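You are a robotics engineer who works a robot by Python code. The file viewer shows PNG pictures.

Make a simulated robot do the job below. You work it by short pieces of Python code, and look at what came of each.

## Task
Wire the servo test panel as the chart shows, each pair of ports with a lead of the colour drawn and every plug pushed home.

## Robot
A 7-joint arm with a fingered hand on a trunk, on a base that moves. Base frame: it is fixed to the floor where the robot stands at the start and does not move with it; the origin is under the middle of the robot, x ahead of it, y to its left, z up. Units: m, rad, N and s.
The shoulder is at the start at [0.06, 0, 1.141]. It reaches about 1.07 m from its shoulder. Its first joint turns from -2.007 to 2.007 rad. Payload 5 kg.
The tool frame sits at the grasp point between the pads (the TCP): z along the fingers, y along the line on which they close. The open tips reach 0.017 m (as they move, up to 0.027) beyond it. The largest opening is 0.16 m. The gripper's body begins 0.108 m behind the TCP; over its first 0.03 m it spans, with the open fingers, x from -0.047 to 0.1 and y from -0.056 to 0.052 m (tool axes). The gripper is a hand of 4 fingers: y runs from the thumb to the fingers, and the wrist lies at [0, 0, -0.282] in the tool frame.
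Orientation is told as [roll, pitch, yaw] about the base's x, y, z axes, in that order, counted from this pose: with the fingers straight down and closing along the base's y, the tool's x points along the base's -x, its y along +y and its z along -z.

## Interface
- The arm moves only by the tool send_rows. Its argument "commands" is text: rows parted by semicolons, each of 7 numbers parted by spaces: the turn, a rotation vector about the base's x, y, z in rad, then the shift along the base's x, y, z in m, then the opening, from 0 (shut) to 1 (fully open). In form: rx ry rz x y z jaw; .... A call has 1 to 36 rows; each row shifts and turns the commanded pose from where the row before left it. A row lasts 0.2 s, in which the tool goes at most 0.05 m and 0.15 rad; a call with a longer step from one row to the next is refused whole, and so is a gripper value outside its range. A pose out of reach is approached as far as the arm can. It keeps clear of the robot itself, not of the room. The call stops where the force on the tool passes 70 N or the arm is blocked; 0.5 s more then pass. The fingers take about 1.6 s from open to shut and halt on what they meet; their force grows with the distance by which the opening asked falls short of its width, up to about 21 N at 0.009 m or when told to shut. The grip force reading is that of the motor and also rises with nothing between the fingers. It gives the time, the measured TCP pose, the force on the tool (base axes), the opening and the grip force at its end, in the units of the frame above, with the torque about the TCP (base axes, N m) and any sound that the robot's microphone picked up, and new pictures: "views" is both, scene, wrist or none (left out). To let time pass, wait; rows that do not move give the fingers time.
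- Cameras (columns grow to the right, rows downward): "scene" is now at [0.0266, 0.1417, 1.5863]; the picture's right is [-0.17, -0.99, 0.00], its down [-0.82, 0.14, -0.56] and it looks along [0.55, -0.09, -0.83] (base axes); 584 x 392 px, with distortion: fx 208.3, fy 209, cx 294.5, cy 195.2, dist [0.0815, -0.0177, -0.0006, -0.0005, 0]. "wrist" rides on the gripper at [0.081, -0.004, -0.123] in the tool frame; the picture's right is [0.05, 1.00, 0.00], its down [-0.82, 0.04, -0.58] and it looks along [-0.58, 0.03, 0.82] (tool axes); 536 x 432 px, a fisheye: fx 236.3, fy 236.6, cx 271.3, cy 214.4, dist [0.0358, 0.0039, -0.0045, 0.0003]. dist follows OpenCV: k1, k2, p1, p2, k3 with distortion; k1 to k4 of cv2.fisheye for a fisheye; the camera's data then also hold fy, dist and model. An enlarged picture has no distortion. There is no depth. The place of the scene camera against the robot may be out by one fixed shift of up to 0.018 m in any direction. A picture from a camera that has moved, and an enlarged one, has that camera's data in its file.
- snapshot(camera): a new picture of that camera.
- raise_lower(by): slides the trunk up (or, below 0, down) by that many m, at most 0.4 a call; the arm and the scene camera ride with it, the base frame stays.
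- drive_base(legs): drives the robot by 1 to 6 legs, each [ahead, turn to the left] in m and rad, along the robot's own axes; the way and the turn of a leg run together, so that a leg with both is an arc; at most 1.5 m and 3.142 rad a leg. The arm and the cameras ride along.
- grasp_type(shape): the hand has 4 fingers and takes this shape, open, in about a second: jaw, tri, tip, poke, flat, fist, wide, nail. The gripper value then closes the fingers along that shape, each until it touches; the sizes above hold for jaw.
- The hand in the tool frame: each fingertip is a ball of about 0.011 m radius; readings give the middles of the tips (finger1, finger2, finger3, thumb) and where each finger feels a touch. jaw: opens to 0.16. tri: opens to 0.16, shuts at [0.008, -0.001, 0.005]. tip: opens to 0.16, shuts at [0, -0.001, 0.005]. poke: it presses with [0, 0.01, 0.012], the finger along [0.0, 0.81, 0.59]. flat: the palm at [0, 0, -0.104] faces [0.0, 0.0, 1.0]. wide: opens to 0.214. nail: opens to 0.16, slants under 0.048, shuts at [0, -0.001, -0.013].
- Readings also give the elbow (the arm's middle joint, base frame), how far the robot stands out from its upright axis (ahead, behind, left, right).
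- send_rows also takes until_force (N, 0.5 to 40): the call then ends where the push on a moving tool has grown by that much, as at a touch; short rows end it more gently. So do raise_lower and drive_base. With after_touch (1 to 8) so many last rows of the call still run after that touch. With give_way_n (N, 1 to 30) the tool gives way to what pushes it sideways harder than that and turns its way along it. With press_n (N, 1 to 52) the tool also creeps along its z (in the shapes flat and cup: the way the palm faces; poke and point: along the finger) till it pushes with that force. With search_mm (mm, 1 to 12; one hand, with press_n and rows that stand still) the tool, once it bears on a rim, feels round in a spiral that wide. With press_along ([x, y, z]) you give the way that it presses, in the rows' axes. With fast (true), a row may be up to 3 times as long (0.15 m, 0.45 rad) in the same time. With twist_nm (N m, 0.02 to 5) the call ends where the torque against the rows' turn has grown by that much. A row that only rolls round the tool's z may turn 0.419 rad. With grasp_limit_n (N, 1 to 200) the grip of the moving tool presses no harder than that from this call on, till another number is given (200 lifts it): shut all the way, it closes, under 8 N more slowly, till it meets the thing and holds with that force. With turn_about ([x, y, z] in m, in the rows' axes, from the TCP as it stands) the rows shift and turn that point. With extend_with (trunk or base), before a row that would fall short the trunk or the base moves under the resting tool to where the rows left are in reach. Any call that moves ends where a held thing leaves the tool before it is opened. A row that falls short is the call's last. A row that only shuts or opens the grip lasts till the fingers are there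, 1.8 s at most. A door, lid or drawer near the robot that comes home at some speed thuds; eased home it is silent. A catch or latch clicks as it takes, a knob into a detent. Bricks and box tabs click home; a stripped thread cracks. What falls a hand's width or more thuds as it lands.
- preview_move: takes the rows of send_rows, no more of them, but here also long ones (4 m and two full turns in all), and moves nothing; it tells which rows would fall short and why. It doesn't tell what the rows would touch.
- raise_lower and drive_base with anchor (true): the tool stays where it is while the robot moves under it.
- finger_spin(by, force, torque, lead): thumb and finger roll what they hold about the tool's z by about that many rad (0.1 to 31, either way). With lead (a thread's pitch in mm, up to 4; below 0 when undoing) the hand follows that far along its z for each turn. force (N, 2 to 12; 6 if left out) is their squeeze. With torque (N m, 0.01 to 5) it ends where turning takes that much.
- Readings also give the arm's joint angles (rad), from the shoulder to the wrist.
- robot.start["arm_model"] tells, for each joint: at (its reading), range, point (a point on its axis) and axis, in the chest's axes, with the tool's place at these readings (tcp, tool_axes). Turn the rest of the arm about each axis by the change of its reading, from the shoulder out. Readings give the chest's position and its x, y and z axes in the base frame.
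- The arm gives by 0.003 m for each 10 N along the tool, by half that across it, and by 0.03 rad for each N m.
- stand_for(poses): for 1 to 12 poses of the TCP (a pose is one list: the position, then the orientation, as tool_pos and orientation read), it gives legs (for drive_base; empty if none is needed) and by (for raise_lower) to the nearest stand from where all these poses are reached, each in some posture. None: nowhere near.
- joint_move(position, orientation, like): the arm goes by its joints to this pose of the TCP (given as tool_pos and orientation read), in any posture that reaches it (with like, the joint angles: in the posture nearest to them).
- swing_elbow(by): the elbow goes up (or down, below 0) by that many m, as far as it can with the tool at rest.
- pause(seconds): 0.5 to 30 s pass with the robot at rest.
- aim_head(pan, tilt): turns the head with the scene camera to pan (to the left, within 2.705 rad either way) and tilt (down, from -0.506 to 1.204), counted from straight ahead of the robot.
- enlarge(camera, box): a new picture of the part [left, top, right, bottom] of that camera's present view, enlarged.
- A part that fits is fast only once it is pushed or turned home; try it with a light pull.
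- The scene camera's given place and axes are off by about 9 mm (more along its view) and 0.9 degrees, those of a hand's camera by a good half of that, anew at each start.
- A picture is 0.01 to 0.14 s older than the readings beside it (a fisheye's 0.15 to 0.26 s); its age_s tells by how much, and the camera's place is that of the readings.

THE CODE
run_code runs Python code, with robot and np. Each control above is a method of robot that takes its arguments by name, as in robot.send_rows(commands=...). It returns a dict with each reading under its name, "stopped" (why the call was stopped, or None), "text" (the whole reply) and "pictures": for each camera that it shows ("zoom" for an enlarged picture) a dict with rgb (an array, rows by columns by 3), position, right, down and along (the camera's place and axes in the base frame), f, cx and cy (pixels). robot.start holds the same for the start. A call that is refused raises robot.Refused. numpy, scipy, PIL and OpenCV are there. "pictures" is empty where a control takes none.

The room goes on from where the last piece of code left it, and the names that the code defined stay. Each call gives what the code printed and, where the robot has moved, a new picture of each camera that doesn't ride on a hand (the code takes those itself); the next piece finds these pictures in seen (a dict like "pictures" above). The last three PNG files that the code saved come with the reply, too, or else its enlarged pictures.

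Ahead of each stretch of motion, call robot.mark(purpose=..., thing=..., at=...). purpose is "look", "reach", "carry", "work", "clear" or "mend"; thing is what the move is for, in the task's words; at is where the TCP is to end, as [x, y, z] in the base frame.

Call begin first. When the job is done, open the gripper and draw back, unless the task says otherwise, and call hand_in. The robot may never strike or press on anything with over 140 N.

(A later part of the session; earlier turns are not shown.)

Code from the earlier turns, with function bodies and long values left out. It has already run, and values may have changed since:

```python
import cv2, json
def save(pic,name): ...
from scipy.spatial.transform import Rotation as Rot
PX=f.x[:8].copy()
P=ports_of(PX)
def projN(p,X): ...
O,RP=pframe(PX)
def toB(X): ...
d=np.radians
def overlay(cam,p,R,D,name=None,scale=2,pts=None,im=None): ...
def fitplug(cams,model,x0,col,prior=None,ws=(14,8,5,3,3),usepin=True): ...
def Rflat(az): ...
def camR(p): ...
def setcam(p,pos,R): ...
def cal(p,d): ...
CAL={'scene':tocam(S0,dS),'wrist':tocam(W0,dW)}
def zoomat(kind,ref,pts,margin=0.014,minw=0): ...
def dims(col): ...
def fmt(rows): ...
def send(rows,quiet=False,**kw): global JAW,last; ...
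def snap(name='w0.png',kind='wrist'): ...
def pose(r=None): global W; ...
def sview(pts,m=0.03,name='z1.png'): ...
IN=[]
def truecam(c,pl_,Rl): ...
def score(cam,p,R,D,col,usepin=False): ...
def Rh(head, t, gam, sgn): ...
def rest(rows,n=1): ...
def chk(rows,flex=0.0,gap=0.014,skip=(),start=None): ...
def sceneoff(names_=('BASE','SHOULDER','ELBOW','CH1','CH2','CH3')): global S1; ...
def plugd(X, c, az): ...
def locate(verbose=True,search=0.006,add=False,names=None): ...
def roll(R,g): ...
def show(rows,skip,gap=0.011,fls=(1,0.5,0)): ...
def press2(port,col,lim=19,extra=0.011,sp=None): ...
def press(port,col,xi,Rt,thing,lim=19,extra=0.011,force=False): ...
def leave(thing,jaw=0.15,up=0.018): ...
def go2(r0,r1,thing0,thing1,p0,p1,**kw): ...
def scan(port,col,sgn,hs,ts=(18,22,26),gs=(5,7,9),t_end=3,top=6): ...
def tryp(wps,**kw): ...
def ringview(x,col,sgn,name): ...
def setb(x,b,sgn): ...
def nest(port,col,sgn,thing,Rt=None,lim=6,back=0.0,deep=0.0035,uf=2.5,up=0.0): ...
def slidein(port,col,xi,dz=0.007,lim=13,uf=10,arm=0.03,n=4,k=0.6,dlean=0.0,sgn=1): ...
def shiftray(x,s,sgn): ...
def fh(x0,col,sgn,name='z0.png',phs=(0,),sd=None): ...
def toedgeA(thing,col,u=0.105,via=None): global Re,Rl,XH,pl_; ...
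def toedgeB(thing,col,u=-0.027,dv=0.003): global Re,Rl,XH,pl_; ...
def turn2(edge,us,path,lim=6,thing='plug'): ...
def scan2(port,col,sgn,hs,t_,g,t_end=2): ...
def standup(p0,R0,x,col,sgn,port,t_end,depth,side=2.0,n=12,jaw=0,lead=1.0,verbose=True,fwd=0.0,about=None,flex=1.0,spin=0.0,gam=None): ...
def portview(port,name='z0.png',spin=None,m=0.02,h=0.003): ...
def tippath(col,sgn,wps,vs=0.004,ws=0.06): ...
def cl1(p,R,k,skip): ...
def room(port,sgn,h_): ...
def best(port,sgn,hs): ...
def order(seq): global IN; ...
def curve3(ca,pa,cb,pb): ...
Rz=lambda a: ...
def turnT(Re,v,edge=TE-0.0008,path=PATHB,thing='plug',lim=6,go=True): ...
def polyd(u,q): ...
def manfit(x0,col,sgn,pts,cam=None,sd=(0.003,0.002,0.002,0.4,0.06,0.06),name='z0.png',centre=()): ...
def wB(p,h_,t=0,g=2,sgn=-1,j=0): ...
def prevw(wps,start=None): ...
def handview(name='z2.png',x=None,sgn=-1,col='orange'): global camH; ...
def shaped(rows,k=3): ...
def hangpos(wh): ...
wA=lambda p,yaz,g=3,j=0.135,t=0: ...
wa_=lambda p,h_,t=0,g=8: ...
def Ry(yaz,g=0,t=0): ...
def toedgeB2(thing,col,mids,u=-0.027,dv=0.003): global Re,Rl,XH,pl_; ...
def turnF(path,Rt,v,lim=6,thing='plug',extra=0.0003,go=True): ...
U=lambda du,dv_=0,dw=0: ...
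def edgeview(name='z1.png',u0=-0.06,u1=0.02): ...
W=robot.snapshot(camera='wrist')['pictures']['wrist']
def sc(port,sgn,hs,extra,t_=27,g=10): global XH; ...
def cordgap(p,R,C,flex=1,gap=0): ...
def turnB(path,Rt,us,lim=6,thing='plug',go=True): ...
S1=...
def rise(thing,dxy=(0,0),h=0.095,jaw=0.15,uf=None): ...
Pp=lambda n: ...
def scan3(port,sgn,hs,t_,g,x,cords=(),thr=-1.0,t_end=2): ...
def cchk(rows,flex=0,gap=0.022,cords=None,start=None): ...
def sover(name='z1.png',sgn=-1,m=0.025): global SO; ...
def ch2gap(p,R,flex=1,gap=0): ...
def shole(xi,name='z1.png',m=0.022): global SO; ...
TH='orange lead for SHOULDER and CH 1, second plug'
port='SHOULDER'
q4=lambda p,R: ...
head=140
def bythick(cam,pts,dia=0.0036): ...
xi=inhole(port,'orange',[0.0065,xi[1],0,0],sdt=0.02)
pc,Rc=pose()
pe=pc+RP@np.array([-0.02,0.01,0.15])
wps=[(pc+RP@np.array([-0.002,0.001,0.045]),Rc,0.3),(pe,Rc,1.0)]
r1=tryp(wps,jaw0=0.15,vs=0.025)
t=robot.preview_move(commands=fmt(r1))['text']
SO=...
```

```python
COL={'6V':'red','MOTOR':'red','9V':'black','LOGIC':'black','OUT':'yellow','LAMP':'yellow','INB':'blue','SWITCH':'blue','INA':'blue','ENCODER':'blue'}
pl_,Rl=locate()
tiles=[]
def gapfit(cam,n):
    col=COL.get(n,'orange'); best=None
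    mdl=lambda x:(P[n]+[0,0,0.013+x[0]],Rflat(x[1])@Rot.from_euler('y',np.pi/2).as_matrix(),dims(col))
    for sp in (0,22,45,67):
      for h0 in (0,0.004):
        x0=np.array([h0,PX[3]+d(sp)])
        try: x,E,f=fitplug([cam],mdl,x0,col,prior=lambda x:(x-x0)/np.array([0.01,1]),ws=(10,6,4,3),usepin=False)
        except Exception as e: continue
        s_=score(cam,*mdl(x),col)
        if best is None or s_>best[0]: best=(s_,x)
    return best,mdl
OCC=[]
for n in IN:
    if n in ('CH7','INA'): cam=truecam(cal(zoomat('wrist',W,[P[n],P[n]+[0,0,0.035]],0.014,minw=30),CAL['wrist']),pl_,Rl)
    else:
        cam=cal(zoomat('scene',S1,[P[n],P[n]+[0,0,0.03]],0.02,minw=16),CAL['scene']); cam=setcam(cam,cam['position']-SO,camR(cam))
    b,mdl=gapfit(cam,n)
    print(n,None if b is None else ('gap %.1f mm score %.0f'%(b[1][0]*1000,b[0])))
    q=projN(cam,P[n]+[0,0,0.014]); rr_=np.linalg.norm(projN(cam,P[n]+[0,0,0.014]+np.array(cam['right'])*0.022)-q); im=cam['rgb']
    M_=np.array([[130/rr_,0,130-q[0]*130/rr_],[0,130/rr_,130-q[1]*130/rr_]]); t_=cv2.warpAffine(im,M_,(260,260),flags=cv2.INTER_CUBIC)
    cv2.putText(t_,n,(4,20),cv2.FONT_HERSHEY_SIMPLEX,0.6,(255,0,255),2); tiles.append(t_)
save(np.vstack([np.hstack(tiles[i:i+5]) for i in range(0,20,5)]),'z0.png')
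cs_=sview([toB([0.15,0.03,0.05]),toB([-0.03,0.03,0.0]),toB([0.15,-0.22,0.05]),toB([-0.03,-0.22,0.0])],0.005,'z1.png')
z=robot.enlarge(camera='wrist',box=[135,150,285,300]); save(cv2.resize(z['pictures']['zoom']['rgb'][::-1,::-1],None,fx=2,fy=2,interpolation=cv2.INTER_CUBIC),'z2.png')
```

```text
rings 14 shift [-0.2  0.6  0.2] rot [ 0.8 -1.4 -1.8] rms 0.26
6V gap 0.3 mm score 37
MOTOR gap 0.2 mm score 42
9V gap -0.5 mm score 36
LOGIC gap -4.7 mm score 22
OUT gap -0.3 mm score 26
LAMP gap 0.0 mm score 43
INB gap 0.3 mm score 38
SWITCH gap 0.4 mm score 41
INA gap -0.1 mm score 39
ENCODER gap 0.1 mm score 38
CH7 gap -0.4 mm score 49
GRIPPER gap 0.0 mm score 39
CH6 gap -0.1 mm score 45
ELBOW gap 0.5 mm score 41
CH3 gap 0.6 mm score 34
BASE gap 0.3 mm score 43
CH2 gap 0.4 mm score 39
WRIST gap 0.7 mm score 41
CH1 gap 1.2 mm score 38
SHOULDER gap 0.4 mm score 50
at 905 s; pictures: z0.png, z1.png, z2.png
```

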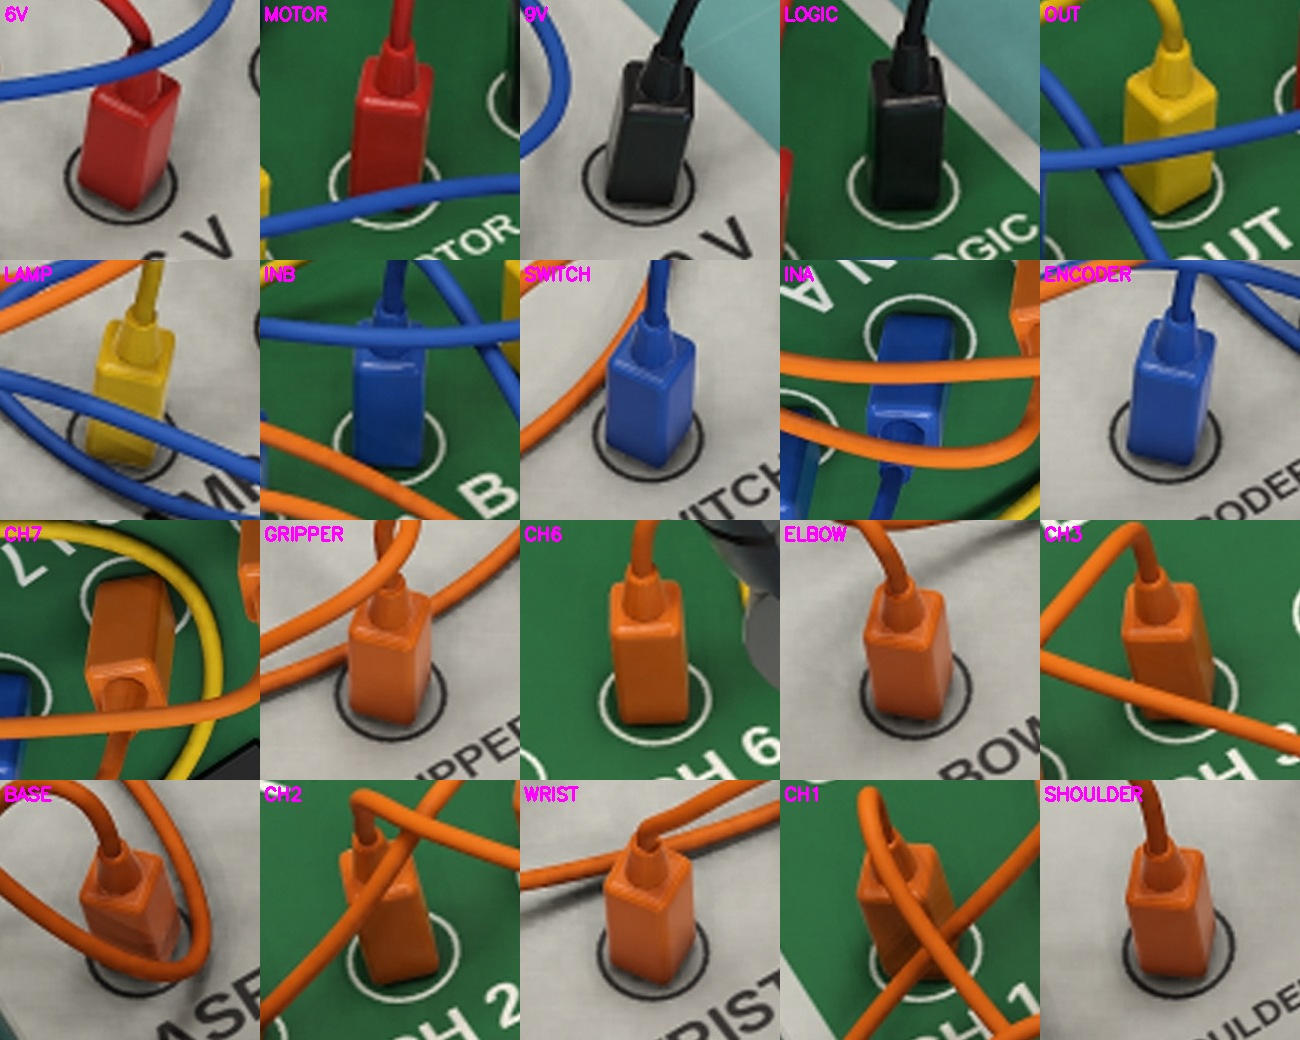

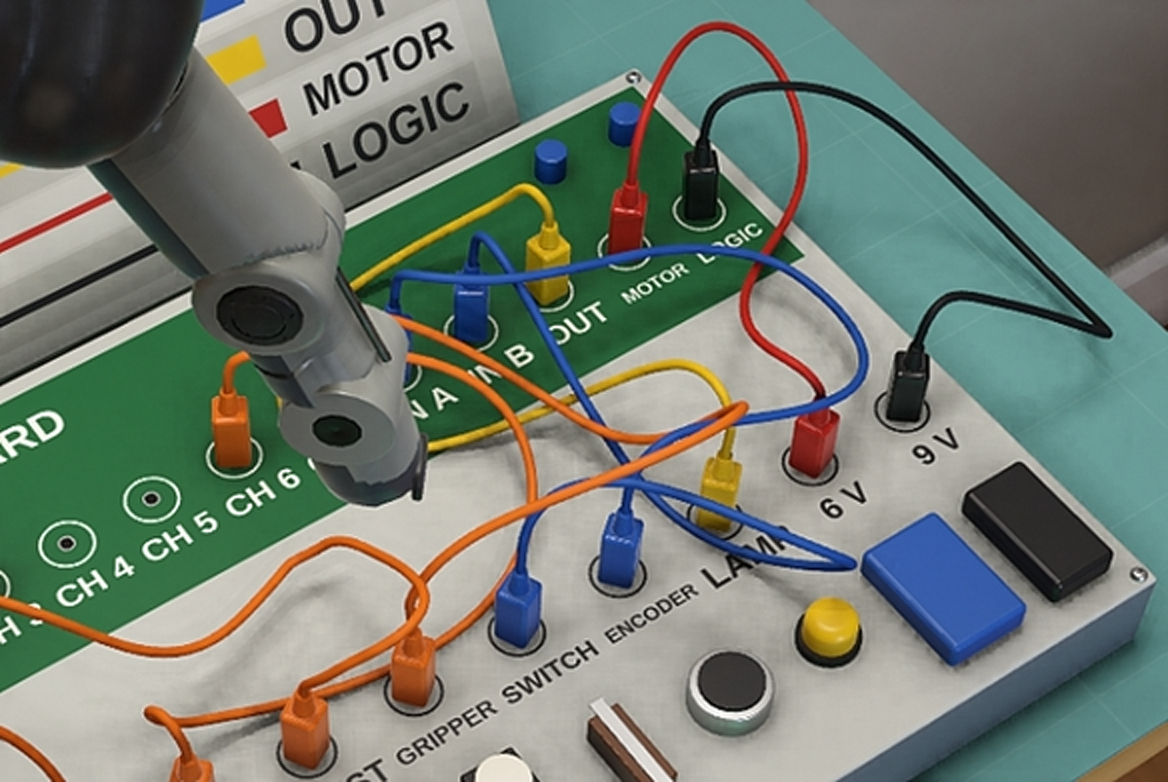

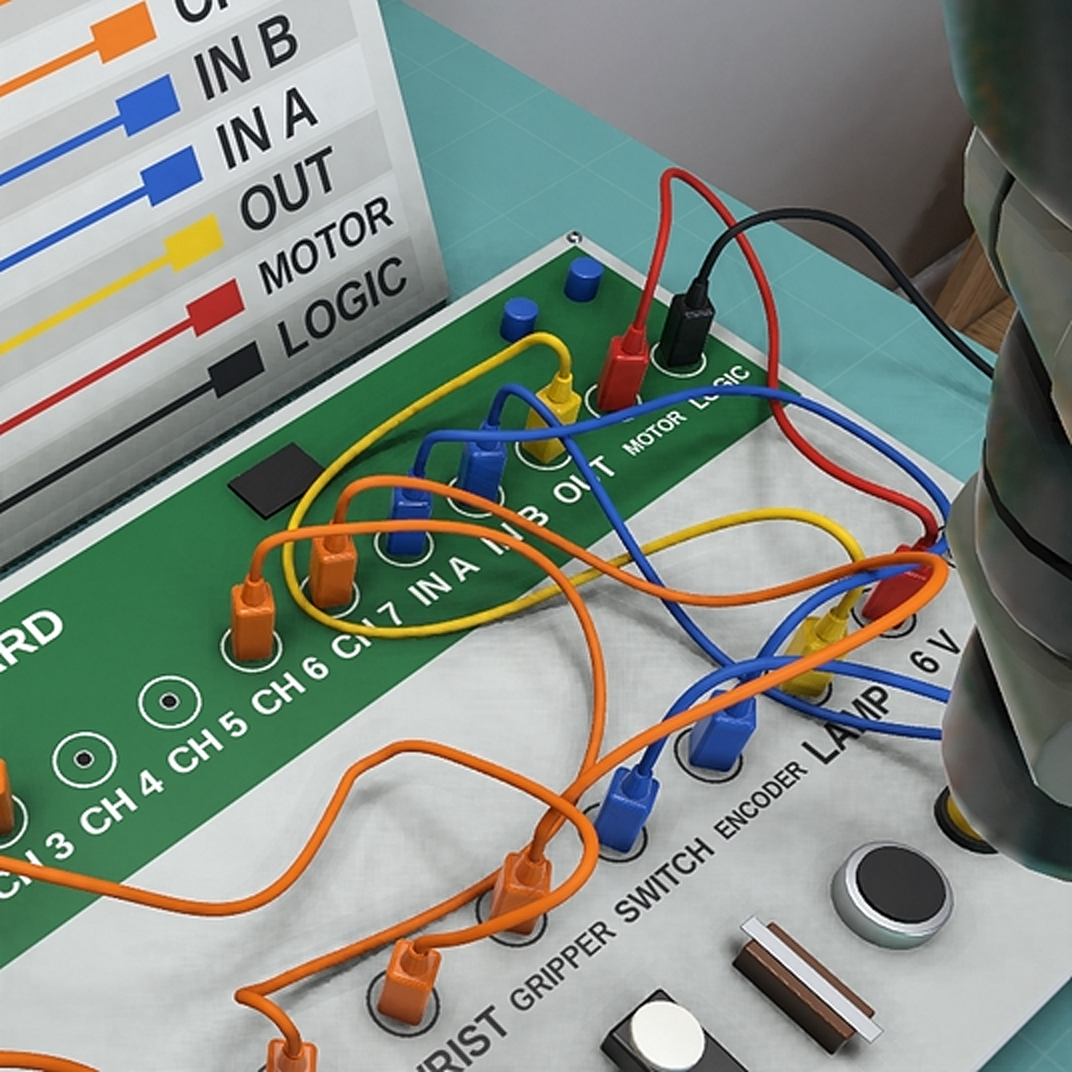

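```python
cam=truecam(cal(zoomat('wrist',W,[P['CH1'],P['CH1']+[0,0,0.035]],0.014,minw=30),CAL['wrist']),pl_,Rl); b,mdl=gapfit(cam,'CH1'); print('CH1 wrist',b[1][0]*1000,b[0]); overlay(cam,*mdl([0,b[1][1]]),name='z0.png')
cam=cal(zoomat('scene',S1,[P['LOGIC'],P['MOTOR'],P['LOGIC']+[0,0,0.03]],0.015,minw=16),CAL['scene']); cam=setcam(cam,cam['position']-SO,camR(cam)); b,mdl=gapfit(cam,'LOGIC'); overlay(cam,*mdl([0,b[1][1]]),name='z1.png')
z=robot.enlarge(camera='wrist',box=[205,170,415,380]); save(cv2.resize(z['pictures']['zoom']['rgb'][::-1,::-1],None,fx=2,fy=2,interpolation=cv2.INTER_CUBIC),'z2.png')
```

```text
CH1 wrist 0.7796825639336015 46.918362297717934
at 905 s; pictures: z0.png, z1.png, z2.png
```

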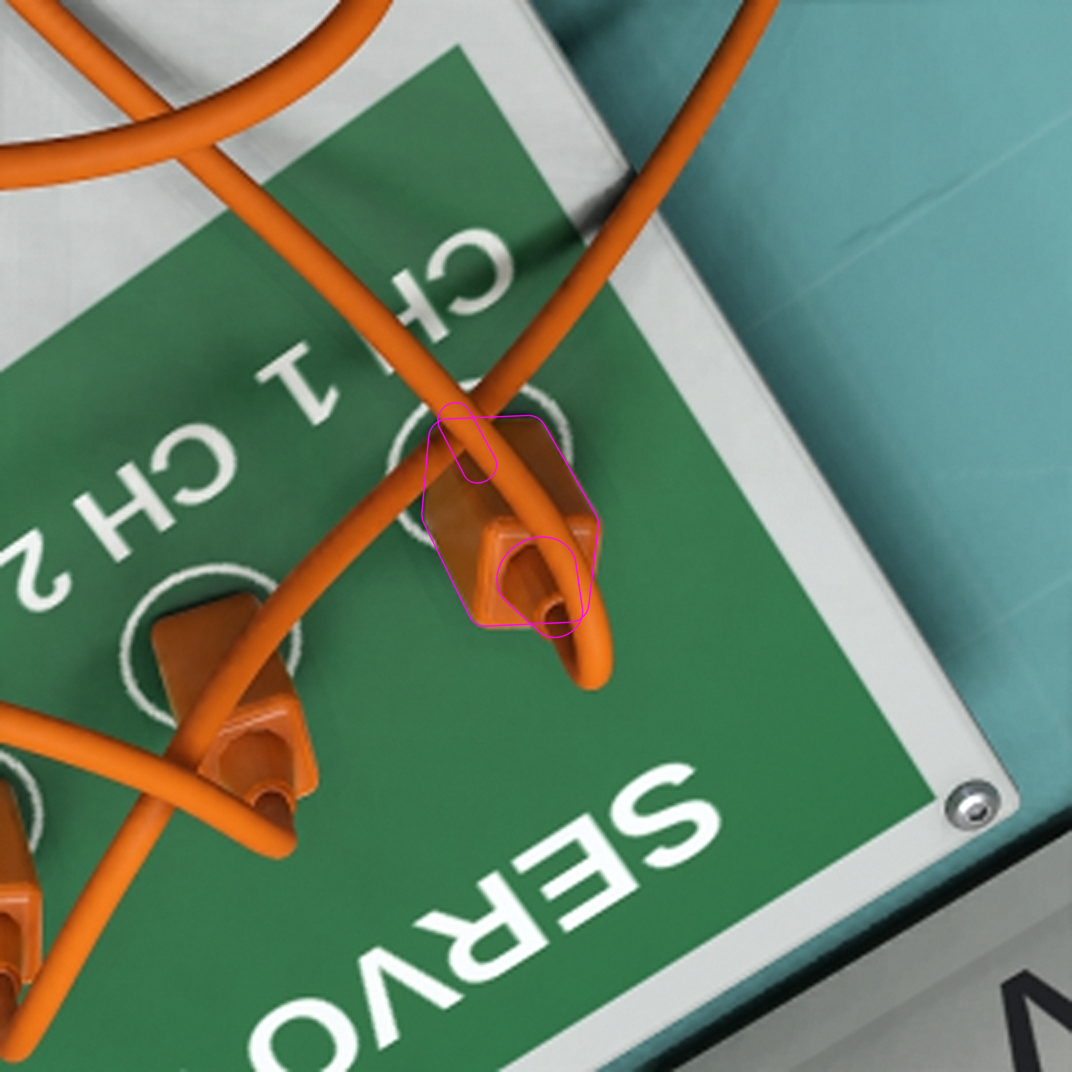

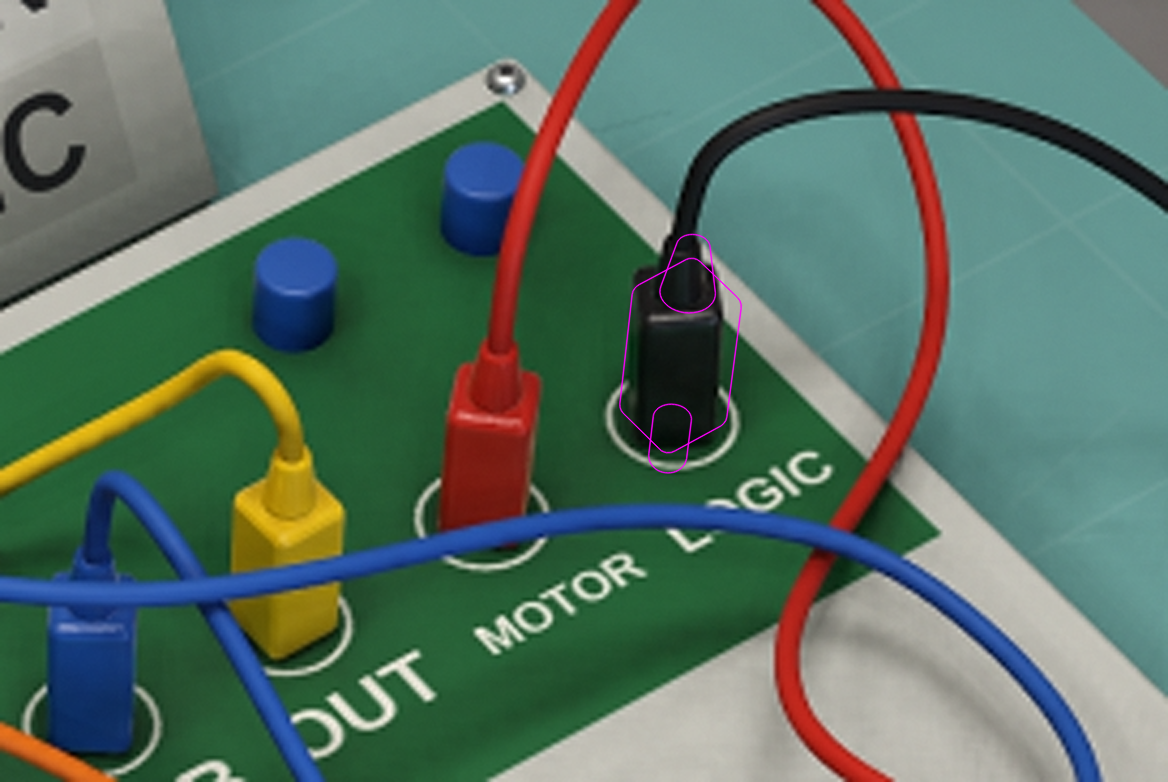

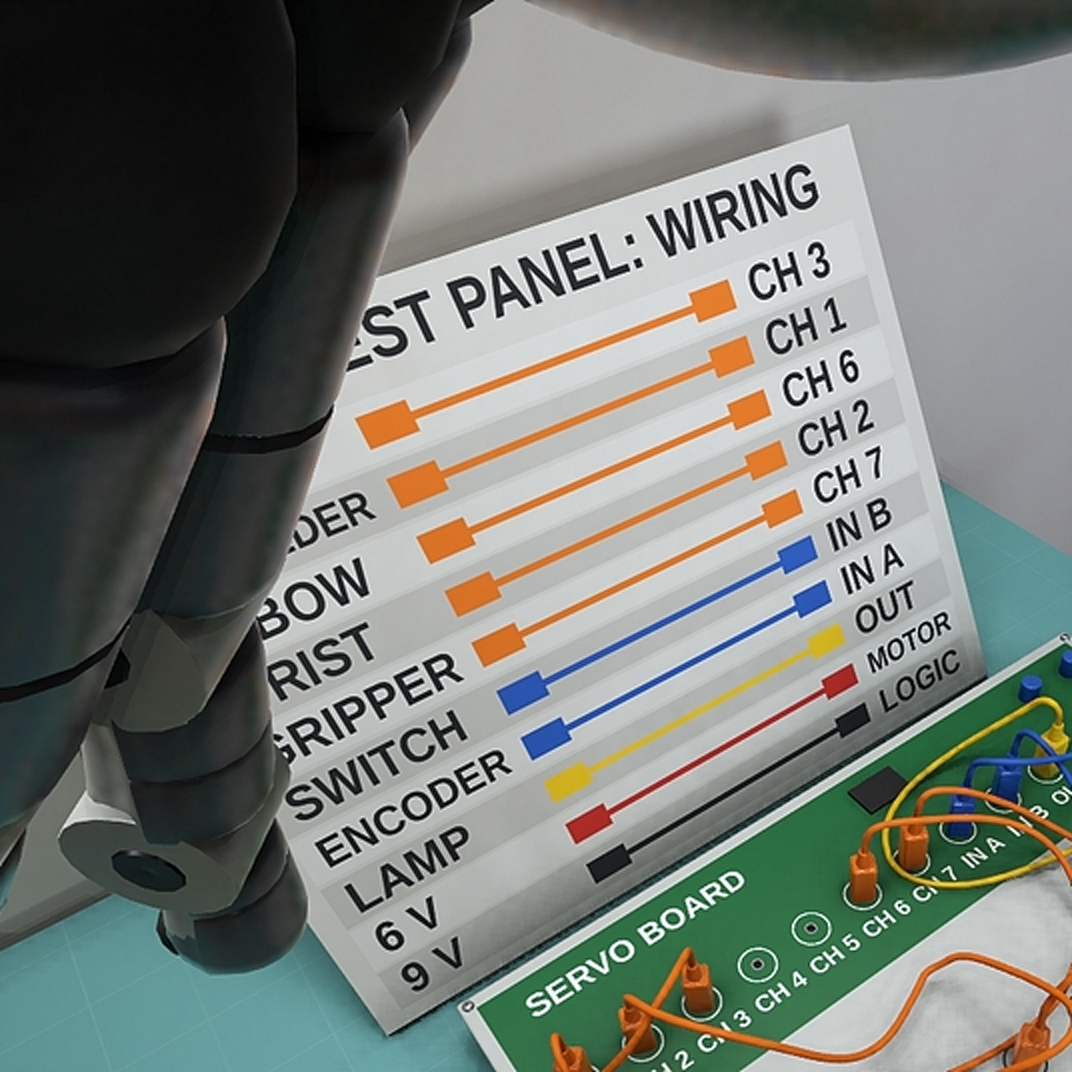

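Request:
hand_in()

```text
Handed in.
```

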